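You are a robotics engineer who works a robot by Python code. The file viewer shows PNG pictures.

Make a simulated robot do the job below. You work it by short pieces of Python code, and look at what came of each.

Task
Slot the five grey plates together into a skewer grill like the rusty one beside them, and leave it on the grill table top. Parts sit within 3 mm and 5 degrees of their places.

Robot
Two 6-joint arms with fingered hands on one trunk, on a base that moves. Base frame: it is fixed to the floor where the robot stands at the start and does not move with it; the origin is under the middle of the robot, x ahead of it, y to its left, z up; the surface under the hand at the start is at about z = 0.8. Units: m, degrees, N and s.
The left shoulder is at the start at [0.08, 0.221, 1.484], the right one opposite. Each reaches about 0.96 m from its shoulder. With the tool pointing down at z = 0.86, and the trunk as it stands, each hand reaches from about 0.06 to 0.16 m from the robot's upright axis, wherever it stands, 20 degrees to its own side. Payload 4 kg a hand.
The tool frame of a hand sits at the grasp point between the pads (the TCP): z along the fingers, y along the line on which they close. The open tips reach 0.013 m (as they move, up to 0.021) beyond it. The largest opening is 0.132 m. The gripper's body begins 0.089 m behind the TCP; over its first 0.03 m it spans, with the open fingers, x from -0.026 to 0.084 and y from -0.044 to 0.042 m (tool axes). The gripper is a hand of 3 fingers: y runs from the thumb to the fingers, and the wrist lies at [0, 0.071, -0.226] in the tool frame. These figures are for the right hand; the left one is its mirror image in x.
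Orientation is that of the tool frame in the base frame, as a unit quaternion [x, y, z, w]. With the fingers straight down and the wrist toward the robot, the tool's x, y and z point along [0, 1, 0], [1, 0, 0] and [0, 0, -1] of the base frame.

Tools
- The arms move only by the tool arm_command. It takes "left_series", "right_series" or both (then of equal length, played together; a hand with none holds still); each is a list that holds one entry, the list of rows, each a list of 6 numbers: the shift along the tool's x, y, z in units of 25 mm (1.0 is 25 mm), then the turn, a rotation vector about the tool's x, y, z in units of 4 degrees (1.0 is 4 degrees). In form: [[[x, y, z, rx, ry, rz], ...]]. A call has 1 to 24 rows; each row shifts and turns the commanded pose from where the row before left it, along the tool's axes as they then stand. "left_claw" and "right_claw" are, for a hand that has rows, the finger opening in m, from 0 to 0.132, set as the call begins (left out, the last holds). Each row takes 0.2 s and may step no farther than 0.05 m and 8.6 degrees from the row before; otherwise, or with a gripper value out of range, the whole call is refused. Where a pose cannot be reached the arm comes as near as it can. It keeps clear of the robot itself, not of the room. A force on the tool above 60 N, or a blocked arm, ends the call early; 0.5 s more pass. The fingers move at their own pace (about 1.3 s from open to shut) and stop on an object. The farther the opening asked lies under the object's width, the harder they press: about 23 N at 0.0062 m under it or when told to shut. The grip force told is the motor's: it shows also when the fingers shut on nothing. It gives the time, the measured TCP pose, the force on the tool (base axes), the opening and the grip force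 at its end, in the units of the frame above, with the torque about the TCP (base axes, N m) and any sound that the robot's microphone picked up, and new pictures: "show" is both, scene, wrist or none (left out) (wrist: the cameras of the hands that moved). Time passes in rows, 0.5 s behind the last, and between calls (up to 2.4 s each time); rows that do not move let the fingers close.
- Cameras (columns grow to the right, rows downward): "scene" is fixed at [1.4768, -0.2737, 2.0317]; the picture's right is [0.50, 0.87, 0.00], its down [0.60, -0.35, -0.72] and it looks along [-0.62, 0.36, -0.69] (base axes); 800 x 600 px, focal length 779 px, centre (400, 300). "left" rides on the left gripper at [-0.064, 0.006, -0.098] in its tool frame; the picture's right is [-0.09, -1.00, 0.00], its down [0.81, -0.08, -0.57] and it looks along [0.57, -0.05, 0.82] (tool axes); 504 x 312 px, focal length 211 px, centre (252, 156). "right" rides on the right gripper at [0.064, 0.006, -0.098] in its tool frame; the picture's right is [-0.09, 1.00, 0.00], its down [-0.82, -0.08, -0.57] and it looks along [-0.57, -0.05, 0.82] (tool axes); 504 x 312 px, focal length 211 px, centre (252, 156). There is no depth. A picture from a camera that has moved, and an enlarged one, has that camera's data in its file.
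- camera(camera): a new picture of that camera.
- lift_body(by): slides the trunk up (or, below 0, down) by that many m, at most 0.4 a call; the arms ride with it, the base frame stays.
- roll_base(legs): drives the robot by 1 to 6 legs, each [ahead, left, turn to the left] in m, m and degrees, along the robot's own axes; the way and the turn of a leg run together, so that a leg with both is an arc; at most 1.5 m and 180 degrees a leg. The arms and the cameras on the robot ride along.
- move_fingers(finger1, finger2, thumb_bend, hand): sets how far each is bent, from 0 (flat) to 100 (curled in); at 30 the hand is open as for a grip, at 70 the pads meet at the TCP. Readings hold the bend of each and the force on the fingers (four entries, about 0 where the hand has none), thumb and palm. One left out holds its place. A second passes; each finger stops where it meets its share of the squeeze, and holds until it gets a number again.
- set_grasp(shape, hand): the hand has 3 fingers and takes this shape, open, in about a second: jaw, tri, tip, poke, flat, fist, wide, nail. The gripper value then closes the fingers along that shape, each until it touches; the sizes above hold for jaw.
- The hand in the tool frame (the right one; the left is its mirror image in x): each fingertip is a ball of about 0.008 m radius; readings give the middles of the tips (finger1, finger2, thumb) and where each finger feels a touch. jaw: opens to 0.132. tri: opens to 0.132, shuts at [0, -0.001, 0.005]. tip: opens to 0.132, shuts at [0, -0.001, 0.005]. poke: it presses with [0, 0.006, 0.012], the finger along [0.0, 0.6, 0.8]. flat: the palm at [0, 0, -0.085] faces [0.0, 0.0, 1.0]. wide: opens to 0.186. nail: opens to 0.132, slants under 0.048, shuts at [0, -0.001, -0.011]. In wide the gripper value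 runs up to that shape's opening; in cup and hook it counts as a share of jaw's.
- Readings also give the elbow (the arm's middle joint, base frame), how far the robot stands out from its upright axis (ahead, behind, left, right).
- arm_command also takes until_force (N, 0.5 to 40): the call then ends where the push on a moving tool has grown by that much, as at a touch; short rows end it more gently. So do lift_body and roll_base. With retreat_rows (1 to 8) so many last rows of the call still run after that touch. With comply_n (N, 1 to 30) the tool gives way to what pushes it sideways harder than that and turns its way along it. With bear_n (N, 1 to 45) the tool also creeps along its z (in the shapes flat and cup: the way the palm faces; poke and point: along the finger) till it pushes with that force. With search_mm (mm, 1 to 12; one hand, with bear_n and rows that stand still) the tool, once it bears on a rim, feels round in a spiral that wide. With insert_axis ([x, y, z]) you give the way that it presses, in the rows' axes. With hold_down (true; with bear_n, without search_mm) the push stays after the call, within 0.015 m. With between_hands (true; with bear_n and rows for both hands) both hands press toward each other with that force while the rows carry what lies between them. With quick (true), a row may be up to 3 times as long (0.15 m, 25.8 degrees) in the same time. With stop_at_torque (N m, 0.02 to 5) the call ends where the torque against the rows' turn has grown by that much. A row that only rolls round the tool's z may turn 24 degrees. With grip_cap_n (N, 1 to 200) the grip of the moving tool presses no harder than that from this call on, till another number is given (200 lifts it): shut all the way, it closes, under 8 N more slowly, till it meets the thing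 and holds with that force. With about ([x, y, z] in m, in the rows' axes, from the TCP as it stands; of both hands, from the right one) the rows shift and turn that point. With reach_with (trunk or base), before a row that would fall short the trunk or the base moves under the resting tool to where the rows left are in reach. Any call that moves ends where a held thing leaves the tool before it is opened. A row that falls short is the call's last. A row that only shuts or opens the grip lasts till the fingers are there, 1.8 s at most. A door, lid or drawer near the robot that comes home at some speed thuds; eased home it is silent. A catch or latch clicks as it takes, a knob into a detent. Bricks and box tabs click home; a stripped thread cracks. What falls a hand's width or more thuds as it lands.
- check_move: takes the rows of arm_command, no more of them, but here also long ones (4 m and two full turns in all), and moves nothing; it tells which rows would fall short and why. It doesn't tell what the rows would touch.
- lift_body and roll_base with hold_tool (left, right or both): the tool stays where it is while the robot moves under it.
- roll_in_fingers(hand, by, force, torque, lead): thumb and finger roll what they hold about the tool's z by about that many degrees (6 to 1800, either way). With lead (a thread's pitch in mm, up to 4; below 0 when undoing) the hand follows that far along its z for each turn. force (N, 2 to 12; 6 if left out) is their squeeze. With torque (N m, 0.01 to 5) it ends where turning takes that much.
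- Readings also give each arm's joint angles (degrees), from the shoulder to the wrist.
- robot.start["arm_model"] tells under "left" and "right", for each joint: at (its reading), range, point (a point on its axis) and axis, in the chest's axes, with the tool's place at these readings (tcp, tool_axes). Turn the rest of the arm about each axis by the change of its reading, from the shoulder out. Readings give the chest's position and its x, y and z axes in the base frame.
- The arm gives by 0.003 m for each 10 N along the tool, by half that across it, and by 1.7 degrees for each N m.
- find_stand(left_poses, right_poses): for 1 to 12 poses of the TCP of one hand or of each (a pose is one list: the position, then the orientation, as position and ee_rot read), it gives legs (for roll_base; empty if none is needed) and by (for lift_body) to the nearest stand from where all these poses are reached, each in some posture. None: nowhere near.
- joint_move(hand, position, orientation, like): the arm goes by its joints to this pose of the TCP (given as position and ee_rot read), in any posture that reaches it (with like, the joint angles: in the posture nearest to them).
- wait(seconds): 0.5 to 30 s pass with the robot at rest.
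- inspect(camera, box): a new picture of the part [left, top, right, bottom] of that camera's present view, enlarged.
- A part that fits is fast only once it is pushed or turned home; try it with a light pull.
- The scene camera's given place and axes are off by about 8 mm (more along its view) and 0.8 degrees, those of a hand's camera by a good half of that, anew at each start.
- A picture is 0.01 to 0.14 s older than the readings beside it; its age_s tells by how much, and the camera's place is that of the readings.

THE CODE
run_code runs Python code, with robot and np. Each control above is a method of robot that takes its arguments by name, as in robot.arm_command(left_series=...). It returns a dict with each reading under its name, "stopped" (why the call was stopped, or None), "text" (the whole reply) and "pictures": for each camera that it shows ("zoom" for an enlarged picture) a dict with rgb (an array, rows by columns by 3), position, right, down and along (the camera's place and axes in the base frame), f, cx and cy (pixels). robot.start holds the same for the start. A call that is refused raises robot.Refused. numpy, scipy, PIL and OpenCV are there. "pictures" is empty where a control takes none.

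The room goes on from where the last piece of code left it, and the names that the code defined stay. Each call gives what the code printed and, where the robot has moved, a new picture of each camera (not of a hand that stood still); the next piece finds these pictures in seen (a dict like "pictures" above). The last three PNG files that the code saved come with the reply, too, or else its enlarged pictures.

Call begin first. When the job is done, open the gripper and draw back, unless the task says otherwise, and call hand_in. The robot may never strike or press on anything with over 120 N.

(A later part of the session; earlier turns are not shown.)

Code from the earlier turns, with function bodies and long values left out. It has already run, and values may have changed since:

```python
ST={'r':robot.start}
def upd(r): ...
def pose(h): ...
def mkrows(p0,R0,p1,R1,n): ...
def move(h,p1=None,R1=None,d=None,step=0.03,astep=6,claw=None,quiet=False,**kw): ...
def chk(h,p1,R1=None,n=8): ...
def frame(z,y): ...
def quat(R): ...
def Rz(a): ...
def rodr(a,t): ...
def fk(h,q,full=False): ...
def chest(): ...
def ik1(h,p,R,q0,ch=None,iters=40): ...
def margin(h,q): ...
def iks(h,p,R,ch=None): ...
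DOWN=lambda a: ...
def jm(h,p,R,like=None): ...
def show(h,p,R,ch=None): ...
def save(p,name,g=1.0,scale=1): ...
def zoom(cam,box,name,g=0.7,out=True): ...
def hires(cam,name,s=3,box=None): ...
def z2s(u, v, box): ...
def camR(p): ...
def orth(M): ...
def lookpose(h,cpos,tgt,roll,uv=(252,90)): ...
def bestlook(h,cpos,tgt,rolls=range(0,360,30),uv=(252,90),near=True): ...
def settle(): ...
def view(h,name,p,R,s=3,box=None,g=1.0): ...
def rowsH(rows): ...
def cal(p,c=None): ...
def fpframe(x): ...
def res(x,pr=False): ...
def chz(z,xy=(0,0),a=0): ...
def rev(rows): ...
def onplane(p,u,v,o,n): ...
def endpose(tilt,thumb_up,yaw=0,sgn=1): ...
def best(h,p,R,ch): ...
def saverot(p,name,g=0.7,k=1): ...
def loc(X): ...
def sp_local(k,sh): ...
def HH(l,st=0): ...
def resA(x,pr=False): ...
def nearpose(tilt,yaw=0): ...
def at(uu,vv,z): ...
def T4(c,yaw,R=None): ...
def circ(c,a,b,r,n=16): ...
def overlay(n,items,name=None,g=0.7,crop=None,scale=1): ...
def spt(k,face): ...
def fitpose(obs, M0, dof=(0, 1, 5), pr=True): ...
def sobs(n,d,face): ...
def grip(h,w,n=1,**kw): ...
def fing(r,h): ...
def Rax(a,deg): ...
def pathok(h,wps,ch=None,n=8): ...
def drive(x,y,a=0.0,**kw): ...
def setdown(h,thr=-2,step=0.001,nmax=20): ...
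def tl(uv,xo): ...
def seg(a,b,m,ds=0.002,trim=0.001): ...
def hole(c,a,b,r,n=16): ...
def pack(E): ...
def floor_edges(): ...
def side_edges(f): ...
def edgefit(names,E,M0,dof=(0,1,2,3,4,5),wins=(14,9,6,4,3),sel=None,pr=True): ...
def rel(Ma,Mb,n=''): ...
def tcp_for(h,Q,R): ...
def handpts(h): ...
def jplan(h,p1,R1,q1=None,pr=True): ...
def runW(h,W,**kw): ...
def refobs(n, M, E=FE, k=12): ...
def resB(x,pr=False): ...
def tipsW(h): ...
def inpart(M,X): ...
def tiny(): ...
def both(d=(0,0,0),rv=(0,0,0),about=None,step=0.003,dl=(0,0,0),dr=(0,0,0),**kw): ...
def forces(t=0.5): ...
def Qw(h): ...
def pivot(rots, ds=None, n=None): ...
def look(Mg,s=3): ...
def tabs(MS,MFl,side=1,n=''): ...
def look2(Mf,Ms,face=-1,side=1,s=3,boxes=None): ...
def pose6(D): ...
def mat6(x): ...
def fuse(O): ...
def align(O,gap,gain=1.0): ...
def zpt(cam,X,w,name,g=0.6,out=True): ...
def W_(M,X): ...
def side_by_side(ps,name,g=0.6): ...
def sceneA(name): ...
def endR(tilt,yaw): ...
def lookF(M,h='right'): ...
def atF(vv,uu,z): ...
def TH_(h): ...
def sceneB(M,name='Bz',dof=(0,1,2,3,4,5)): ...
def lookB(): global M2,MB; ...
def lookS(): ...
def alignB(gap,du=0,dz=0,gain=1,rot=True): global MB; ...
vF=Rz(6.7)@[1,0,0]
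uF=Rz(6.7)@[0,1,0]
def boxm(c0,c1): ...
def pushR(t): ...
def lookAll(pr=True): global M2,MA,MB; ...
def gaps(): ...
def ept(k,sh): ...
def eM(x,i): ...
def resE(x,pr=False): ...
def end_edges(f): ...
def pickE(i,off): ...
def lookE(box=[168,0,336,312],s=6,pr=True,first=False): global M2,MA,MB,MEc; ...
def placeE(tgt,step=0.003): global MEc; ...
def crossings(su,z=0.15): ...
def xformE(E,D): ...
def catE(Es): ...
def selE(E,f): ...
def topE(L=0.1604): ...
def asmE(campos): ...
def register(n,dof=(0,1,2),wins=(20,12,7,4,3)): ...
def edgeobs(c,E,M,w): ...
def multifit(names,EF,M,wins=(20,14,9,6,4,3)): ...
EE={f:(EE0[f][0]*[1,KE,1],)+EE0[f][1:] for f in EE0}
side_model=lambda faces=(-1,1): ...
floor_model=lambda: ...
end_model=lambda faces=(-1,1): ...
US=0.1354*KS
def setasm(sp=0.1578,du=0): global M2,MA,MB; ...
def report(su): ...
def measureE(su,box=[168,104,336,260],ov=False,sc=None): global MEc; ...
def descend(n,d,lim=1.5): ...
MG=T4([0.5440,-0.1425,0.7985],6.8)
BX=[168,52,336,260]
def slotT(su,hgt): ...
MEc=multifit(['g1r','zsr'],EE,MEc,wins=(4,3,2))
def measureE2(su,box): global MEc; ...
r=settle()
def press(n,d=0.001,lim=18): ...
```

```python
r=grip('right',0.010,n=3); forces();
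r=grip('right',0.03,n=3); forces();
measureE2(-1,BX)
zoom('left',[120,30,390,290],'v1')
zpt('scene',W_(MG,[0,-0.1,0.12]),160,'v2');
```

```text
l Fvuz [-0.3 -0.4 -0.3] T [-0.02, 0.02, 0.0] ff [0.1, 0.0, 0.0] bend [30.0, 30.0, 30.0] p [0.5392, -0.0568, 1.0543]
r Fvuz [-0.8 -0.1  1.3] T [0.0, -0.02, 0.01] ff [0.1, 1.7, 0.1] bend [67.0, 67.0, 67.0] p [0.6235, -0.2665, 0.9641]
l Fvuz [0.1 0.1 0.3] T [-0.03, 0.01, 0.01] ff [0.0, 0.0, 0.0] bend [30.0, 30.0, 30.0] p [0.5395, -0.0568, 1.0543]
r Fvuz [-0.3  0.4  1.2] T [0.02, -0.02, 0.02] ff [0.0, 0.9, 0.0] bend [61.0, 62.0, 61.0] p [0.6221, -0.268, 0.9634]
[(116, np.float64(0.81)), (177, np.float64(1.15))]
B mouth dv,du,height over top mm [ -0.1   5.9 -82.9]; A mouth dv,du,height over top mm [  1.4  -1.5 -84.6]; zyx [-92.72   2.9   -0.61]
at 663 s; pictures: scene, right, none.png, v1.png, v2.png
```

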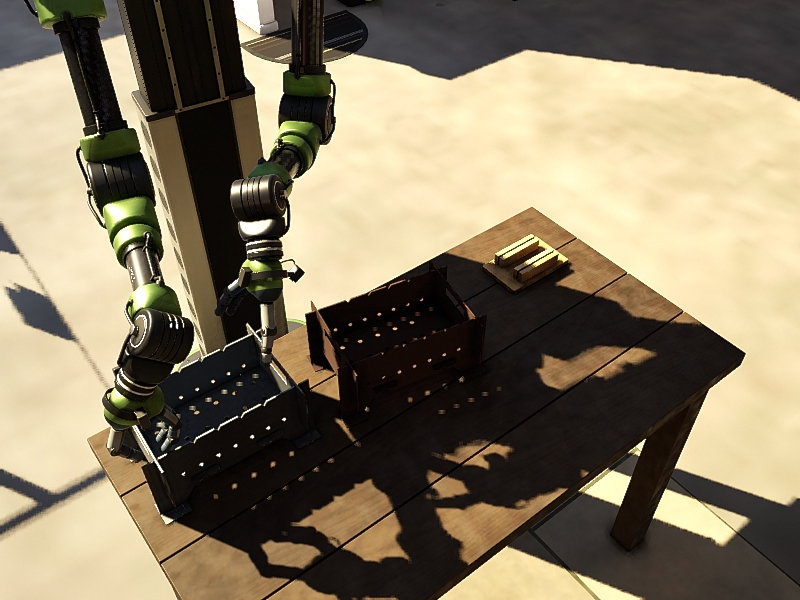

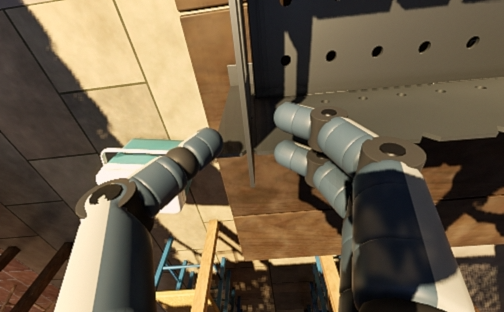

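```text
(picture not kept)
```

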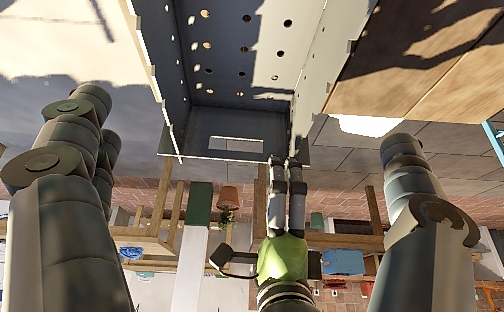

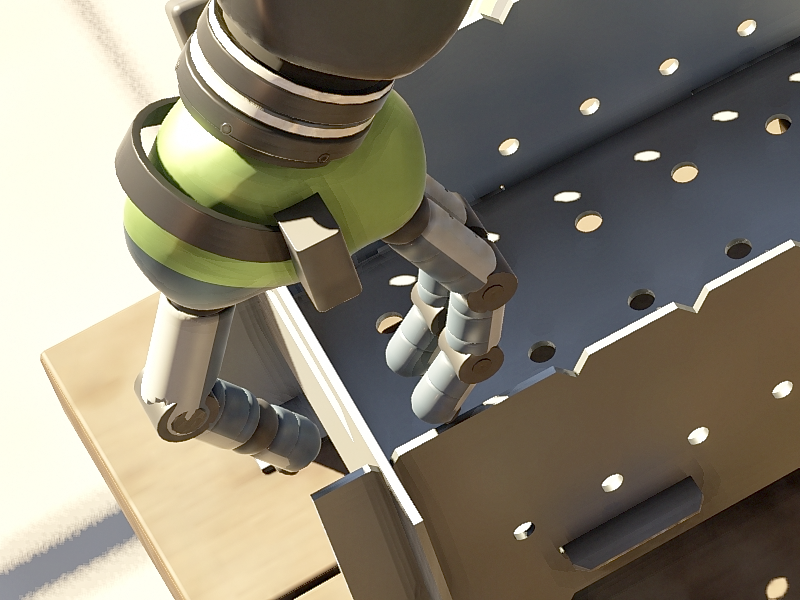

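```python
move('right',d=[0,0,0.025],step=0.008)
move('right',p1=W_(MG,[0.0,-US,0.20]),step=0.015)
forces()
M0=MEc.copy()
for dz in (-0.010,-0.021):
    MEc=M0.copy(); MEc[:3,:3]=MG[:3,:3]@Rz(-90); MEc[:3,3]=W_(MG,[0,-US,inpart(MG,M0[:3,3])[2]+dz])
    measureE2(-1,BX)
zoom('left',[168,90,336,194],'v1')
zpt('scene',W_(MG,[0,-0.1,0.12]),160,'v2');
```

```text
right p [ 0.6235 -0.2688  0.9862] y [-0.118  0.993  0.   ] z [ 0.  0. -1.] F [-0.3, 1.1, -0.2] T [-0.01, -0.03, -0.02] w 0.0291 gf 0.1 J [7.2, 24.4, 0.0, 68.2, -39.0, -82.9, -102.3]
   right joints allow a turn about the tool's z of: [280.0, -60.0]
right p [ 0.5591 -0.276   0.9998] y [-0.118  0.993  0.   ] z [ 0.  0. -1.] F [-0.3, 0.8, 0.2] T [0.0, -0.01, -0.02] w 0.0291 gf 0.0 J [9.1, 13.7, 0.0, 86.0, -38.3, -87.3, -108.3]
   right joints allow a turn about the tool's z of: [50.0, -60.0]
l Fvuz [ 0.3 -0.1 -0.2] T [0.02, -0.01, -0.01] ff [0.0, 0.0, 0.1] bend [30.0, 30.0, 30.0] p [0.5392, -0.0569, 1.0544]
r Fvuz [-0.1 -0.2  0.2] T [0.01, -0.02, -0.01] ff [0.0, 0.1, 0.0] bend [61.0, 61.0, 61.0] p [0.5583, -0.2765, 1.0018]
[(103, np.float64(0.4)), (235, np.float64(0.79))]
B mouth dv,du,height over top mm [ -0.8  -6.  -89. ]; A mouth dv,du,height over top mm [  1.   -6.1 -88.4]; zyx [-90.07  -3.9    0.19]
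[(190, np.float64(0.41)), (210, np.float64(0.88))]
B mouth dv,du,height over top mm [  -1.3    0.6 -106.4]; A mouth dv,du,height over top mm [   0.4   -2.4 -107.5]; zyx [-91.09   0.72  -0.38]
at 666 s; pictures: scene, right, none.png, v1.png, v2.png
```

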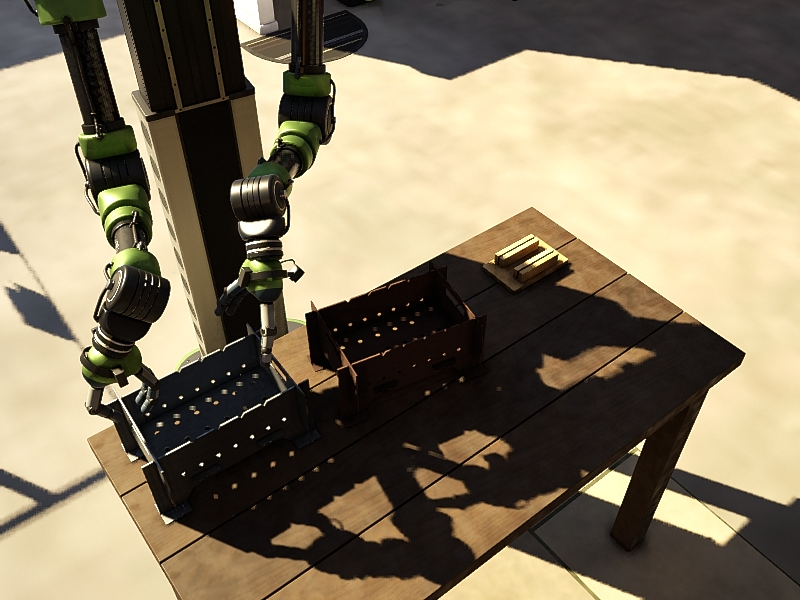

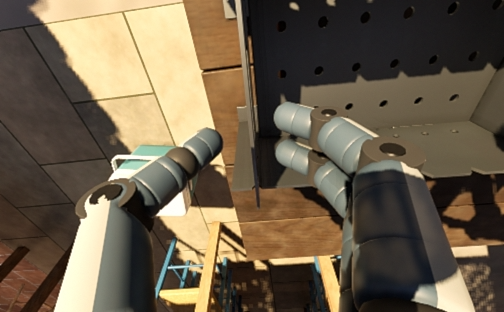

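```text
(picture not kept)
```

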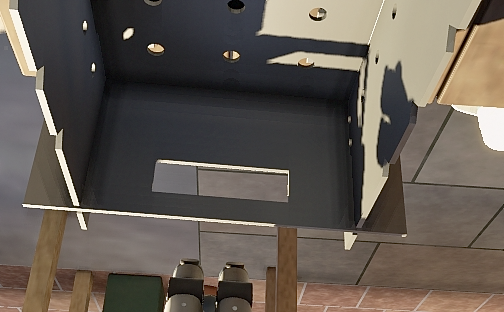

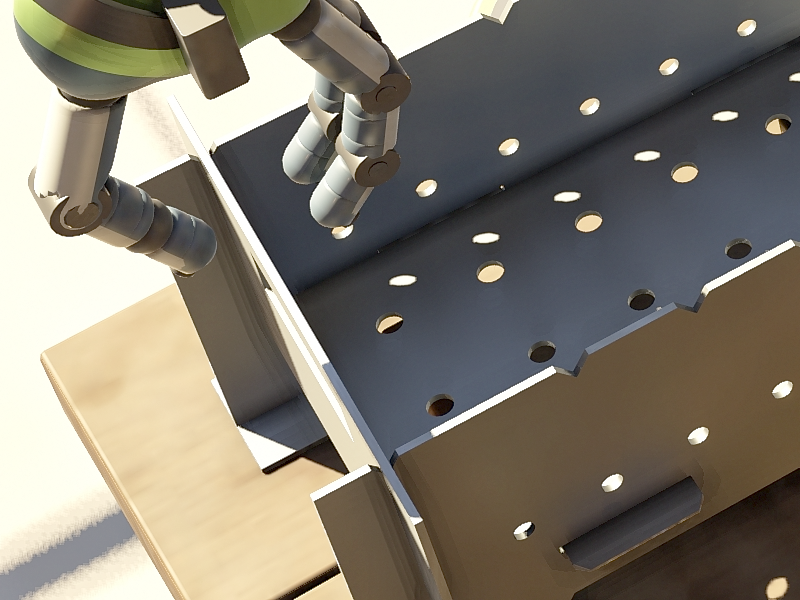

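```python
move('right',p1=W_(MG,[0.0,-US-0.0005,0.1425]),R1=DOWN(96.6),step=0.008,until_force=5)
forces()
r=grip('right',0.012,n=2); r=grip('right',0.0,n=3); r=forces()
press(6,0.0008,lim=8)
```

```text
right p [ 0.5607 -0.2765  0.9384] y [-0.118  0.993  0.   ] z [-0.002 -0.    -1.   ] F [0.0, 0.0, -0.4] T [-0.01, 0.03, 0.01] w 0.0291 gf 0.1 J [9.2, 14.6, 0.0, 74.6, -39.0, -79.1, -101.8]
   right joints allow a turn about the tool's z of: [80.0, -60.0]
l Fvuz [-0.5  0.   0.4] T [-0.02, -0.01, 0.01] ff [0.0, 0.0, 0.1] bend [30.0, 30.0, 30.0] p [0.5394, -0.0568, 1.0543]
r Fvuz [-0.2 -0.1  0.1] T [0.02, -0.01, -0.05] ff [0.1, 0.0, 0.1] bend [61.0, 61.0, 61.0] p [0.5611, -0.2763, 0.9384]
l Fvuz [-0.1  0.2 -0.1] T [-0.04, 0.05, 0.0] ff [0.0, 0.0, 0.0] bend [30.0, 30.0, 30.0] p [0.5395, -0.0572, 1.0542]
r Fvuz [ 0.5 -1.5 -0. ] T [-0.02, 0.0, -0.01] ff [9.5, 9.5, 21.0] bend [70.0, 70.0, 72.0] p [0.5611, -0.2763, 0.9381]
0 [   1.7 -134.7  139.4] [-1.1 -1.3 -0.3] [0.0, 0.0, -0.02]
1 [   1.4 -135.6  138.7] [-1.  -2.8  0. ] [-0.01, 0.0, 0.0]
2 [   1.  -135.2  138.1] [ 0.7 -1.6  0.2] [-0.01, 0.03, -0.03]
3 [   2.3 -136.2  137.7] [-0.1 -1.1  0.1] [0.04, 0.03, 0.0]
4 [   1.2 -137.   136.8] [ 0.1 -1.   0.5] [-0.02, 0.01, 0.0]
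5 [   1.  -137.7  136.6] [-0.1 -0.2  0.2] [-0.02, -0.01, 0.04]
at 680 s; pictures: scene, right
```

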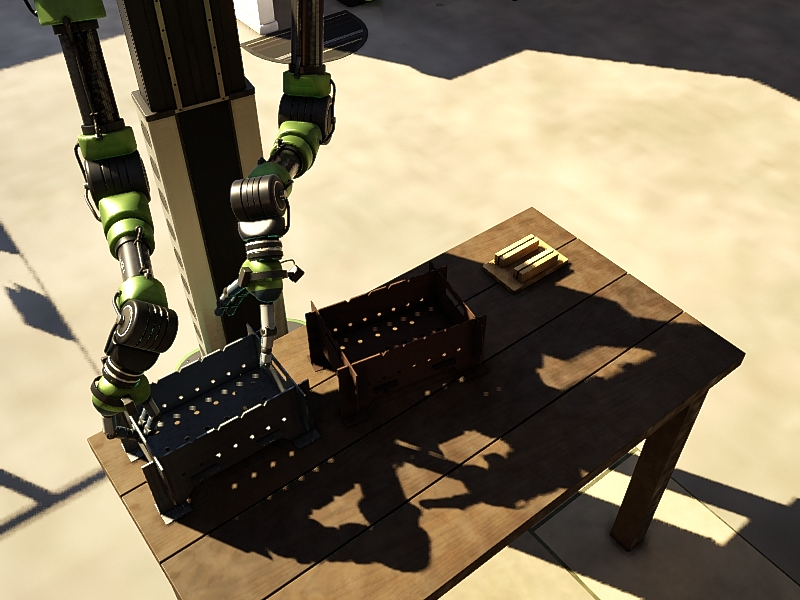

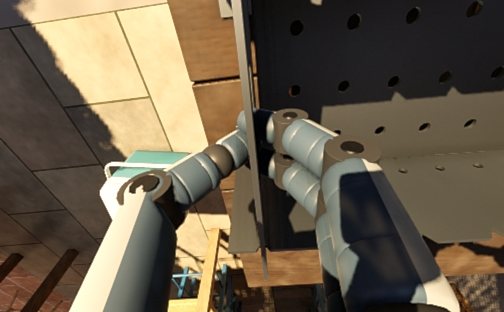

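```python
forces()
measureE2(-1,BX)
zoom('left',[190,110,310,184],'v1')
zpt('scene',W_(MG,[0,-0.13,0.14]),110,'v2');
print(EE[-1] if len(str(EE[-1]))<3000 else '')
```

```text
l Fvuz [0.3 0.7 0. ] T [-0.02, 0.01, 0.02] ff [0.0, 0.1, 0.1] bend [30.0, 30.0, 30.0] p [0.5396, -0.0571, 1.0541]
r Fvuz [-0.1  0.  -0.1] T [0.01, 0.01, -0.01] ff [0.0, 0.1, 0.0] bend [72.0, 73.0, 73.0] p [0.5613, -0.2791, 0.9352]
[(167, np.float64(0.42)), (200, np.float64(0.82))]
B mouth dv,du,height over top mm [  -0.5    0.3 -102.4]; A mouth dv,du,height over top mm [   1.2   -1.6 -101.6]; zyx [-90.71   0.85   0.28]
at 681 s; pictures: scene, none.png, v1.png, v2.png
```

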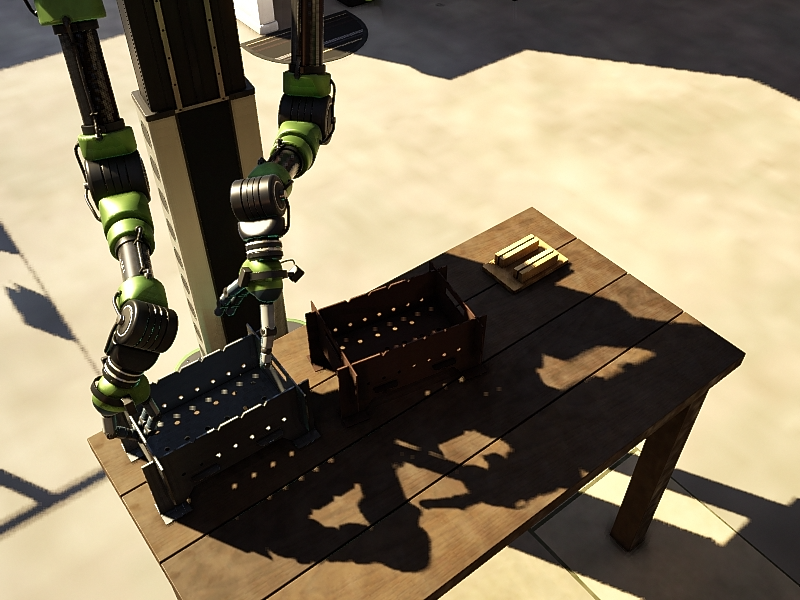

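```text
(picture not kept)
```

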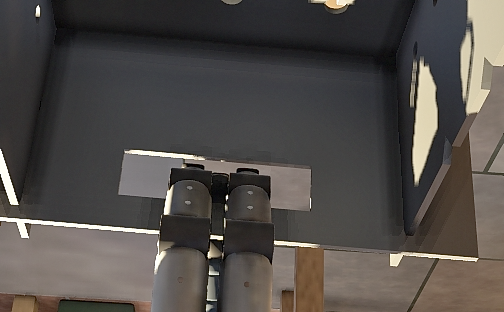

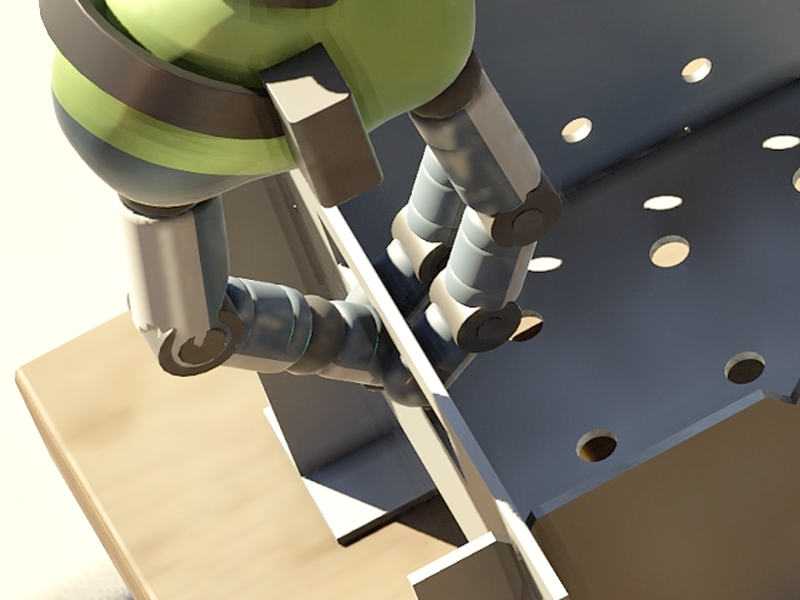

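```python
r=grip('right',0.03,n=3); forces()
measureE2(-1,BX)
move('right',p1=W_(MG,[0.0,-US-0.001,0.150]),R1=DOWN(96.6),step=0.004)
r=forces(); print(inpart(MG,r['right_position'])*1000)
measureE2(-1,BX)
zoom('left',[190,110,310,184],'v1')
zpt('scene',W_(MG,[0,-0.13,0.14]),110,'v2');
```

```text
l Fvuz [-0.   0.6  0.7] T [0.0, -0.03, 0.0] ff [0.0, 0.0, 0.0] bend [30.0, 30.0, 30.0] p [0.5394, -0.0568, 1.0542]
r Fvuz [0.1 0.1 0. ] T [0.0, 0.02, 0.02] ff [0.0, 0.0, 0.0] bend [61.0, 61.0, 60.0] p [0.5617, -0.2791, 0.9344]
[(176, np.float64(0.43)), (214, np.float64(0.93))]
B mouth dv,du,height over top mm [  -1.4    0.6 -106.5]; A mouth dv,du,height over top mm [   0.3   -2.2 -107.7]; zyx [-91.04   0.69  -0.43]
right p [ 0.5612 -0.2765  0.9477] y [-0.11   0.994 -0.002] z [ 0.002 -0.002 -1.   ] F [0.9, 0.0, -0.2] T [0.01, -0.01, 0.0] w 0.0313 gf 0.1 J [9.1, 14.5, 0.0, 76.2, -38.9, -80.6, -102.3]
   right joints allow a turn about the tool's z of: [70.0, -60.0]
l Fvuz [-0.3 -0.1  0. ] T [0.01, -0.03, 0.0] ff [0.0, 0.0, 0.0] bend [30.0, 30.0, 30.0] p [0.5394, -0.0568, 1.0543]
r Fvuz [ 0.3  0.1 -0.5] T [0.02, 0.01, 0.0] ff [0.0, 0.1, 0.0] bend [61.0, 61.0, 60.0] p [0.5612, -0.2765, 0.9477]
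[   1.2129 -135.0939  149.2   ]
[(178, np.float64(0.39)), (199, np.float64(0.85))]
B mouth dv,du,height over top mm [  -1.3    0.3 -106.5]; A mouth dv,du,height over top mm [   0.4   -2.  -107.4]; zyx [-90.85   0.62  -0.33]
at 685 s; pictures: scene, right, none.png, v1.png, v2.png
```

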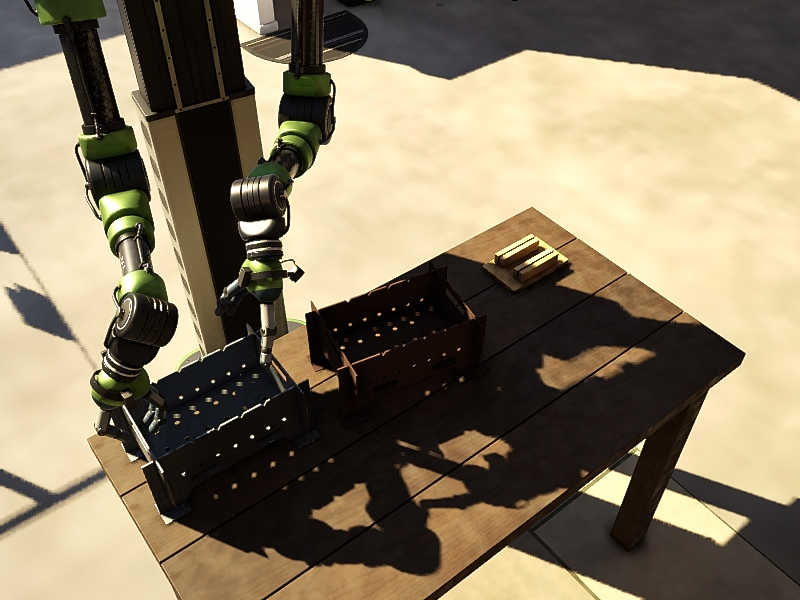

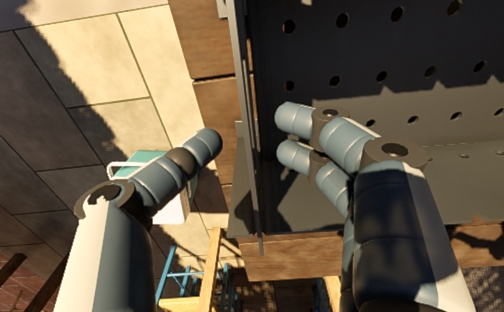

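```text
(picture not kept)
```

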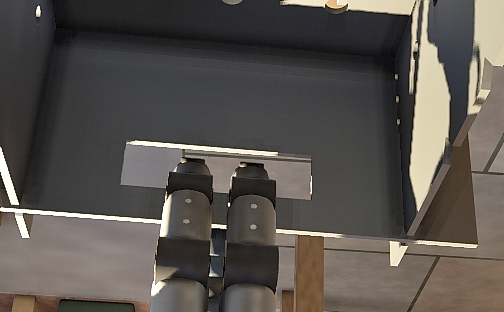

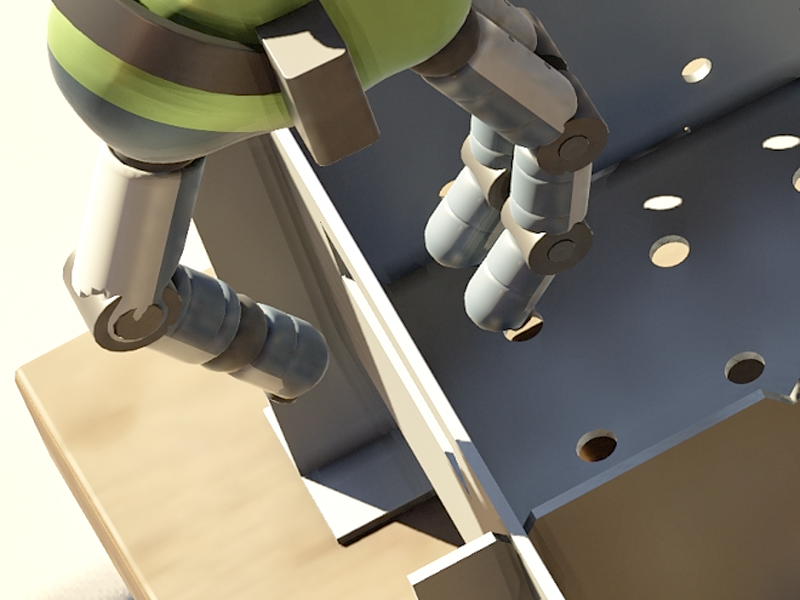

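```python
move('right',d=[0,0,-0.001],quiet=True)
r=grip('right',0.012,n=2); r=grip('right',0.0,n=3); r=forces()
press(5,0.0007,lim=5)
measureE2(-1,BX)
```

```text
l Fvuz [-0.4  0.3  0.3] T [0.0, 0.0, -0.01] ff [0.0, 0.0, 0.0] bend [30.0, 30.0, 30.0] p [0.5396, -0.057, 1.0542]
r Fvuz [0.3 1.3 0. ] T [0.04, 0.01, 0.02] ff [11.0, 10.2, 20.4] bend [70.0, 70.0, 72.0] p [0.5607, -0.2782, 0.946]
0 [   0.7 -136.   147.3] [-0.1 -0.4 -0.3] [0.04, 0.0, 0.0]
1 [   0.7 -136.2  147.3] [ 0.   0.7 -0.2] [0.09, 0.05, 0.0]
2 [   0.7 -136.4  147. ] [-1.6  1.2  2.1] [0.02, 0.03, 0.0]
3 [   0.6 -136.   146.9] [0.7 0.9 2.6] [0.05, 0.01, 0.01]
4 [   0.6 -136.   146.9] [0.7 0.6 2.4] [-0.02, 0.02, 0.03]
[(170, np.float64(0.41)), (206, np.float64(0.73))]
B mouth dv,du,height over top mm [  -1.1   -0.1 -106.5]; A mouth dv,du,height over top mm [   0.6   -2.7 -107.5]; zyx [-90.96   0.25  -0.37]
at 695 s; pictures: scene, right, none.png
```

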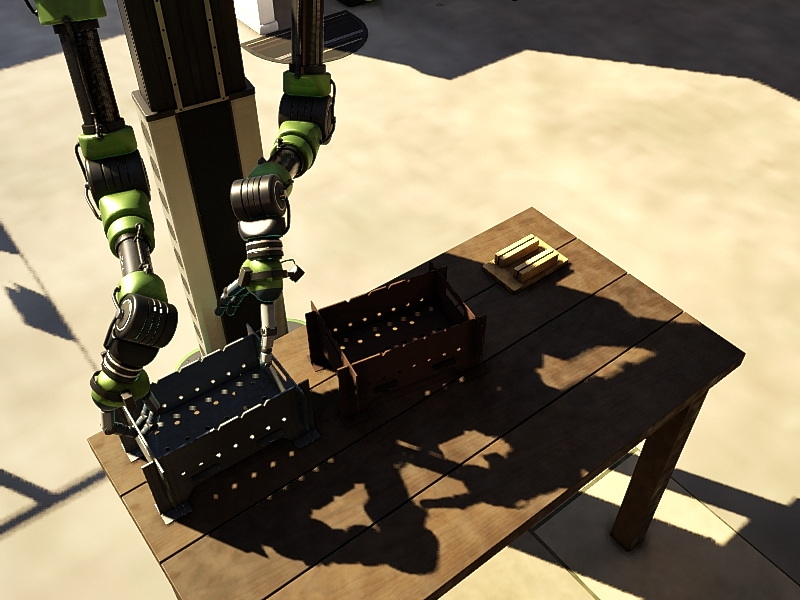

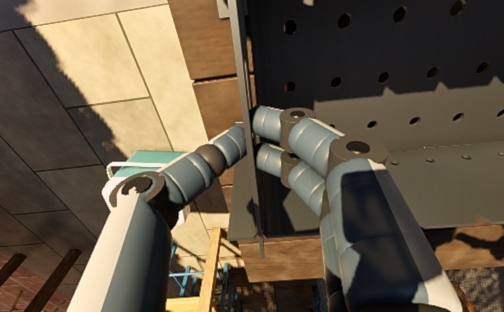

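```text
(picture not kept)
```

```python
press(4,0.0007,lim=6)
measureE2(-1,BX)
move('right',d=[0,0,0.001],step=0.001,quiet=True); forces()
r=grip('right',0.012,n=3); r=grip('right',0.04,n=3); forces()
move('right',d=[0,0,0.03],step=0.008)
move('right',d=[0,0,0.09],step=0.02)
measureE2(-1,BX)
zpt('scene',W_(MG,[0,0,0.08]),260,'v2');
```

```text
0 [   0.7 -133.3  146.6] [0.8 1.1 3.8] [0.01, -0.01, 0.02]
1 [   0.7 -133.2  146.5] [ 0.9 -0.3  4.5] [0.02, 0.0, -0.02]
2 [   0.8 -132.9  146.4] [-0.3 -1.7  6.6] [0.02, 0.05, -0.01]
[(168, np.float64(0.43)), (187, np.float64(0.75))]
B mouth dv,du,height over top mm [  -1.2   -0.6 -106.5]; A mouth dv,du,height over top mm [   0.5   -3.1 -107.4]; zyx [-90.91  -0.17  -0.33]
l Fvuz [0.2 0.2 0.1] T [0.0, -0.03, 0.0] ff [0.0, 0.0, 0.1] bend [30.0, 30.0, 30.0] p [0.5392, -0.0569, 1.0545]
r Fvuz [-0.4 -2.   5.4] T [0.05, 0.0, 0.01] ff [10.3, 11.0, 23.4] bend [71.0, 71.0, 72.0] p [0.5605, -0.2743, 0.9449]
l Fvuz [-0.2 -0.1 -0.2] T [-0.02, 0.02, 0.02] ff [0.0, 0.0, 0.1] bend [30.0, 30.0, 30.0] p [0.5394, -0.0568, 1.0543]
r Fvuz [-0.3  0.1  0. ] T [-0.02, 0.0, 0.02] ff [0.0, 0.1, 0.0] bend [58.0, 58.0, 57.0] p [0.5607, -0.2746, 0.9449]
right p [ 0.5609 -0.2744  0.9737] y [-0.112  0.994  0.   ] z [ 0.  0. -1.] F [0.2, -0.3, -0.1] T [0.0, -0.01, 0.02] w 0.0408 gf 0.1 J [9.0, 14.3, 0.0, 80.9, -38.6, -84.2, -105.0]
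   right joints allow a turn about the tool's z of: [60.0, -60.0]
right p [ 0.5614 -0.2756  1.063 ] y [-0.112  0.994  0.   ] z [ 0.  0. -1.] F [0.1, 0.3, 0.3] T [0.03, 0.0, -0.01] w 0.0408 gf 0.1 J [9.1, 15.8, 0.0, 93.9, -38.5, -95.4, -114.1]
   right joints allow a turn about the tool's z of: [30.0, -60.0]
[(180, np.float64(0.41)), (218, np.float64(0.86))]
B mouth dv,du,height over top mm [  -1.     0.6 -106.3]; A mouth dv,du,height over top mm [   0.7   -2.3 -107.6]; zyx [-91.07   0.77  -0.46]
at 705 s; pictures: scene, right, none.png, v2.png
```

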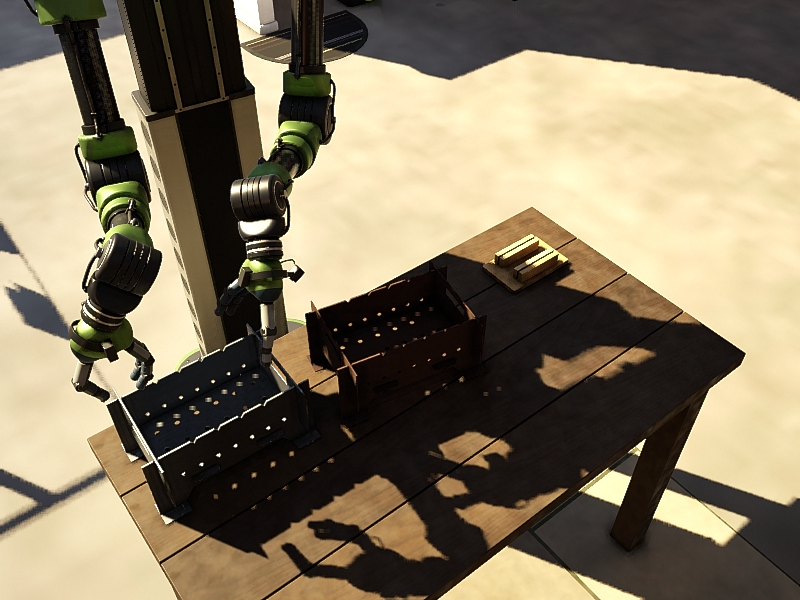

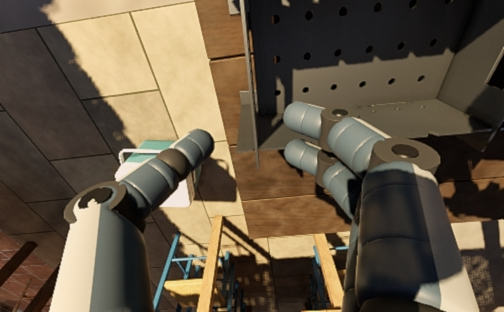

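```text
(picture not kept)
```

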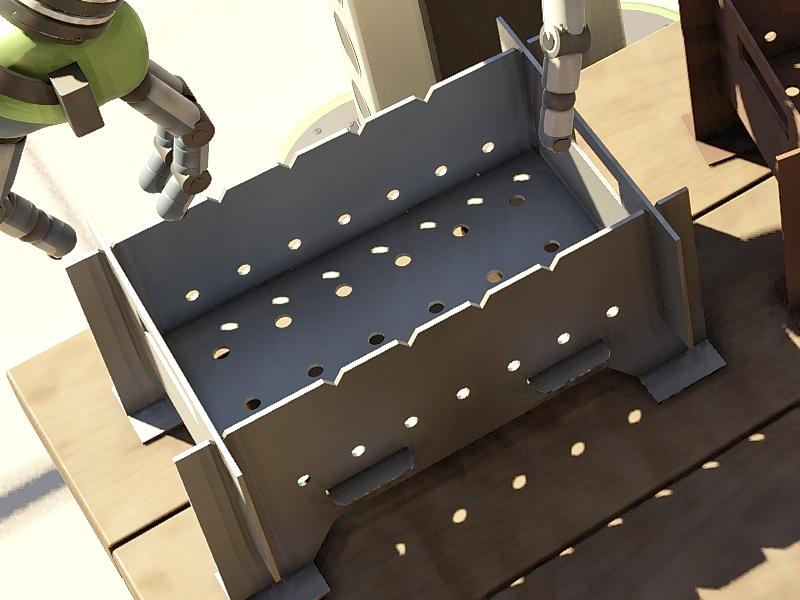

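```python
ME_R=MEc.copy()
r=grip('right',0.132,n=3)
p,R=pose('left'); print(pathok('left',[(p+np.array([-0.04,0.03,0.06]),R)]))
move('left',d=[-0.04,0.03,0.06],step=0.02)
zpt('scene',W_(MG,[0,0.0,0.08]),250,'v1');
zpt('scene',np.array([0.55,0.245,0.88]),250,'v2');
zpt('scene',W_(MG,[0,0.135,0.11]),130,'v3');
```

```text
left margins [39] q [ -37.    9.    0.  107.  -13.  -72. -128.]
True
left p [ 0.4967 -0.028   1.1135] y [-0.993 -0.12  -0.002] z [ 0.053 -0.417 -0.907] F [-0.1, -0.6, 0.1] T [0.0, -0.04, -0.02] w 0.132 gf 0.2 J [-37.5, 8.7, 0.0, 108.4, -13.3, -72.7, -127.7]
   left joints allow a turn about the tool's z of: [30.0, -70.0]
at 709 s; pictures: scene, right, left, v1.png, v2.png, v3.png
```

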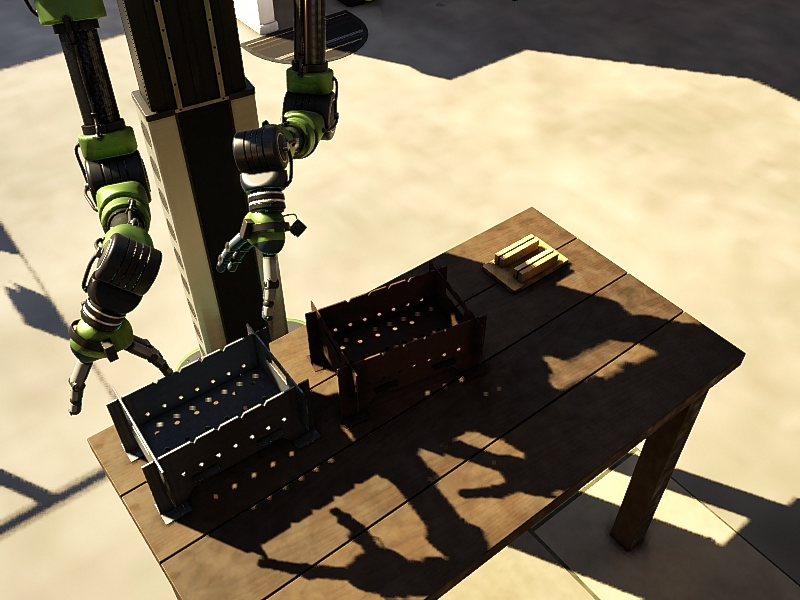

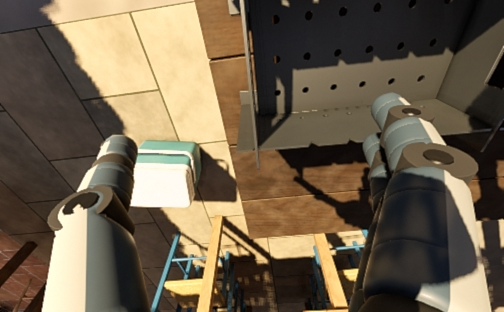

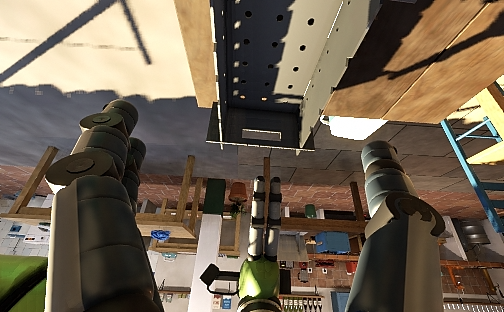

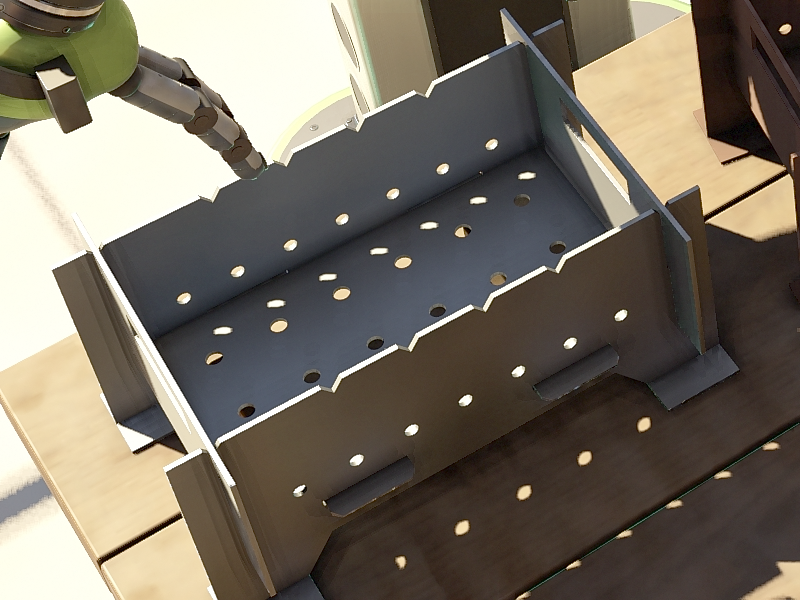

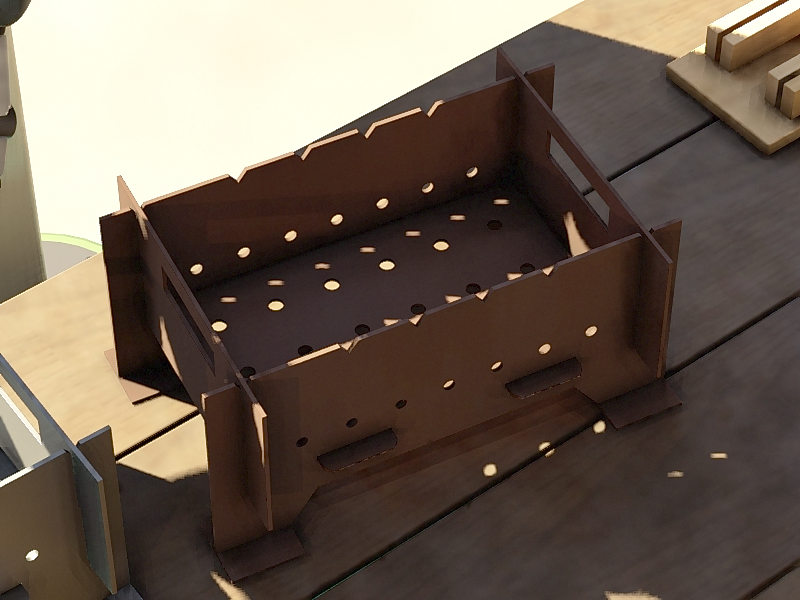

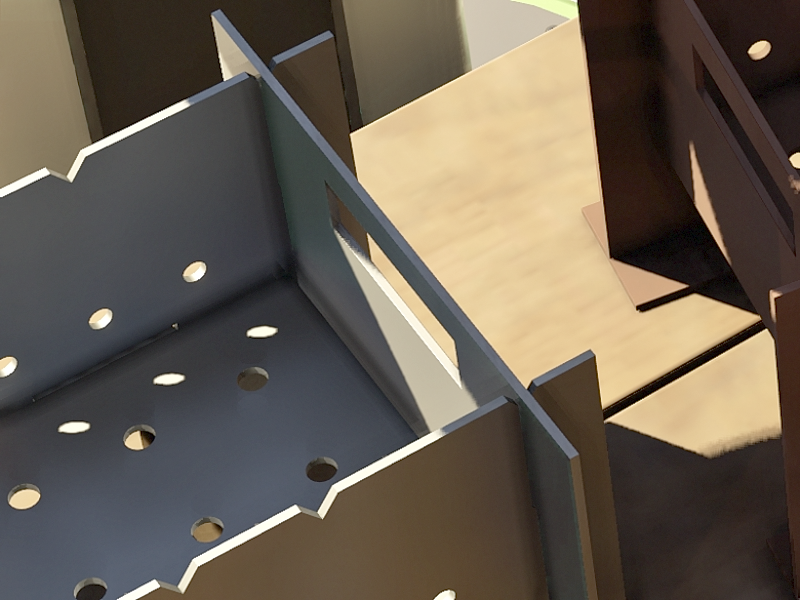

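```python
p,R=pose('left')
tgt=np.array([0.36,0.04,1.09])
print(pathok('left',[(tgt,R)]))
rows=mkrows(p,R,tgt,R,6)
print(robot.check_move(left_series=[rows])['text'][:600])
```

```text
left margins [18] q [ -43.  -15.    0.  128.  -17.  -71. -122.]
True
every row is in reach
left fingertips at the last pose, as now bent (base frame): [[0.288, 0.04, 1.079], [0.29, 0.019, 1.09], [0.437, 0.048, 1.086]]
at 709 s; pictures: scene
```

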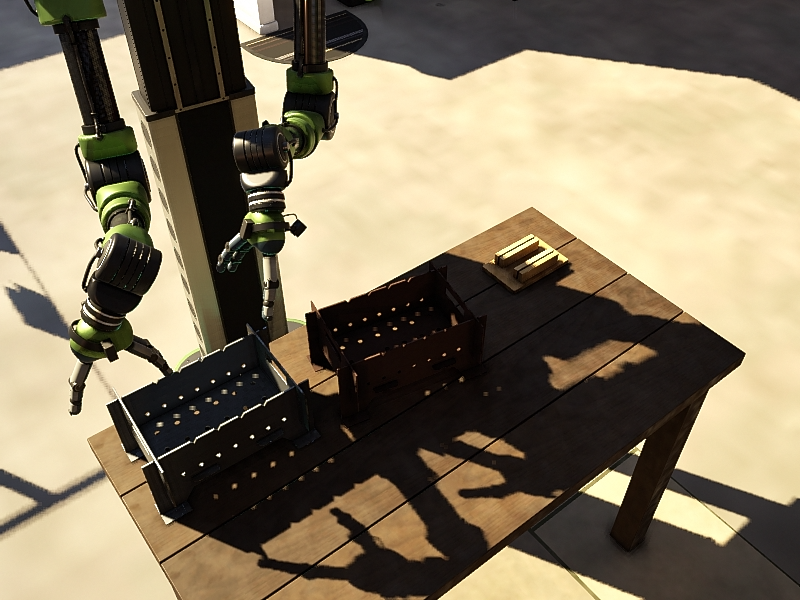

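```python
move('left',p1=tgt,step=0.02)
zpt('left',W_(MG,[-0.08,-0.02,0.06]),260,'v1');
zpt('left',W_(MG,[-0.08,0.07,0.04]),130,'v2');
zpt('left',W_(MG,[-0.08,-0.08,0.04]),110,'v3');
```

```text
left p [0.3632 0.0424 1.0922] y [-0.993 -0.121 -0.004] z [ 0.054 -0.418 -0.907] F [-0.4, 0.2, -0.7] T [-0.01, 0.04, 0.01] w 0.132 gf 0.0 J [-42.8, -14.8, 0.0, 129.2, -17.3, -71.4, -122.2]
   left joints allow a turn about the tool's z of: [30.0, -60.0]
at 711 s; pictures: scene, left, v1.png, v2.png, v3.png
```

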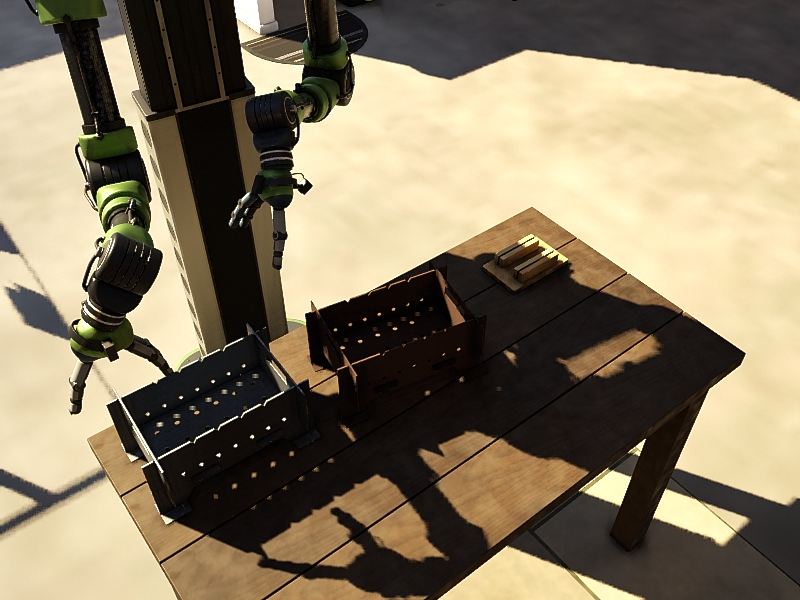

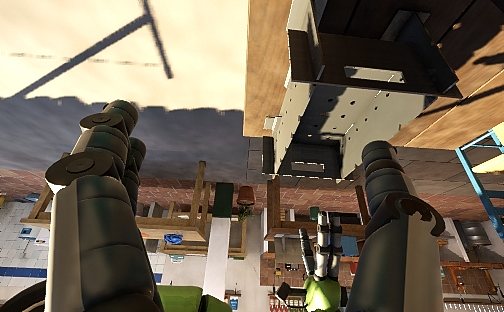

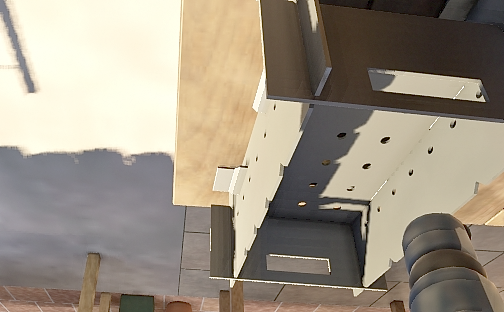

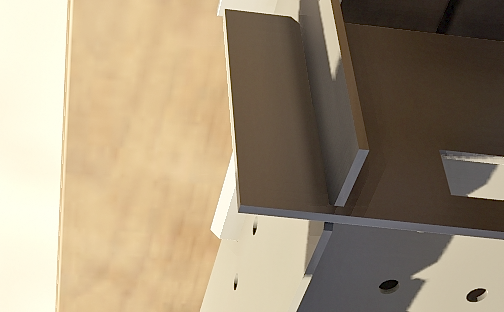

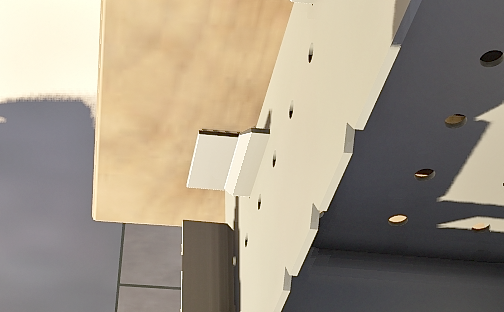

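```python
p,R=pose('right'); tgt=p+np.array([-0.10,-0.02,0.05])
ok=pathok('right',[(tgt,R)]); print(ok)
if ok: move('right',p1=tgt,step=0.02)
robot.wait(seconds=2)
zpt('scene',W_(MG,[0,0.0,0.07]),260,'v1');
```

```text
right margins [12] q [  14.    6.    0.  116.  -38. -102. -125.]
True
right p [ 0.4574 -0.2941  1.1119] y [-0.112  0.994 -0.   ] z [ 0.002  0.    -1.   ] F [-0.2, 0.8, 0.2] T [0.02, -0.01, 0.02] w 0.1321 gf 0.1 J [14.3, 4.4, 0.0, 117.3, -37.9, -102.0, -125.3]
   right joints allow a turn about the tool's z of: [20.0, -50.0]
at 715 s; pictures: scene, right, v1.png
```

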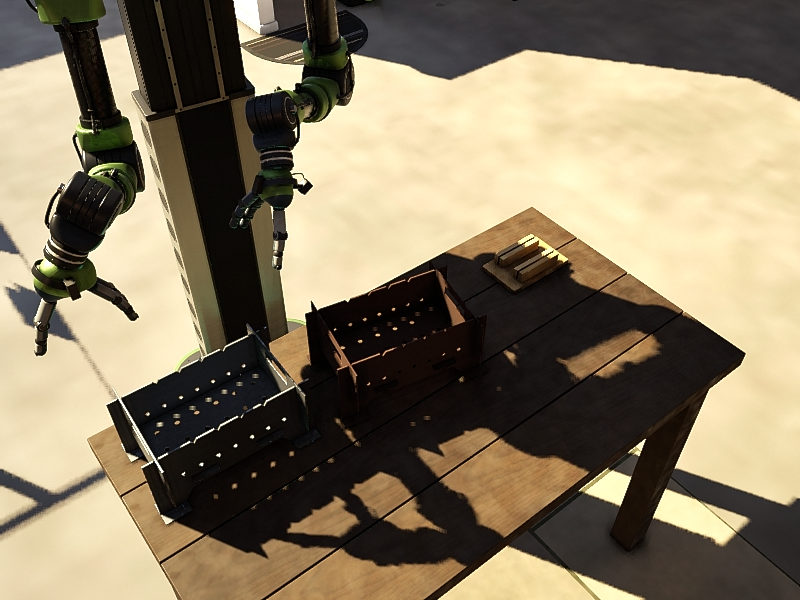

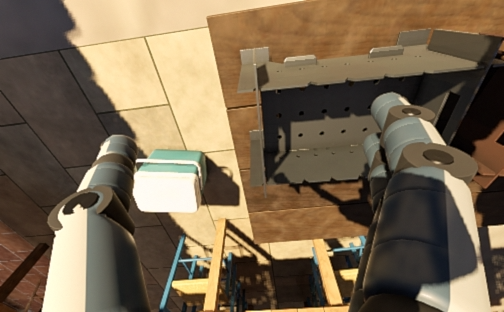

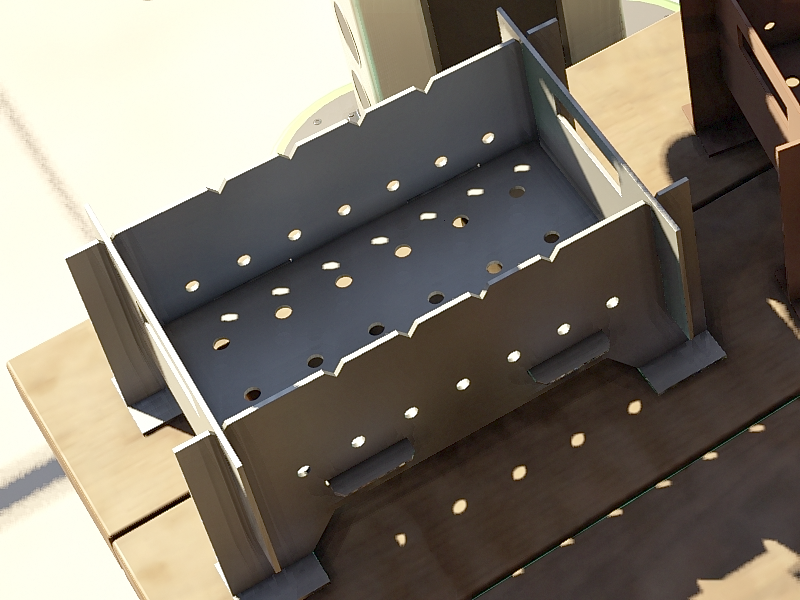

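Request:
hand_in()

```text
Handed in.
```

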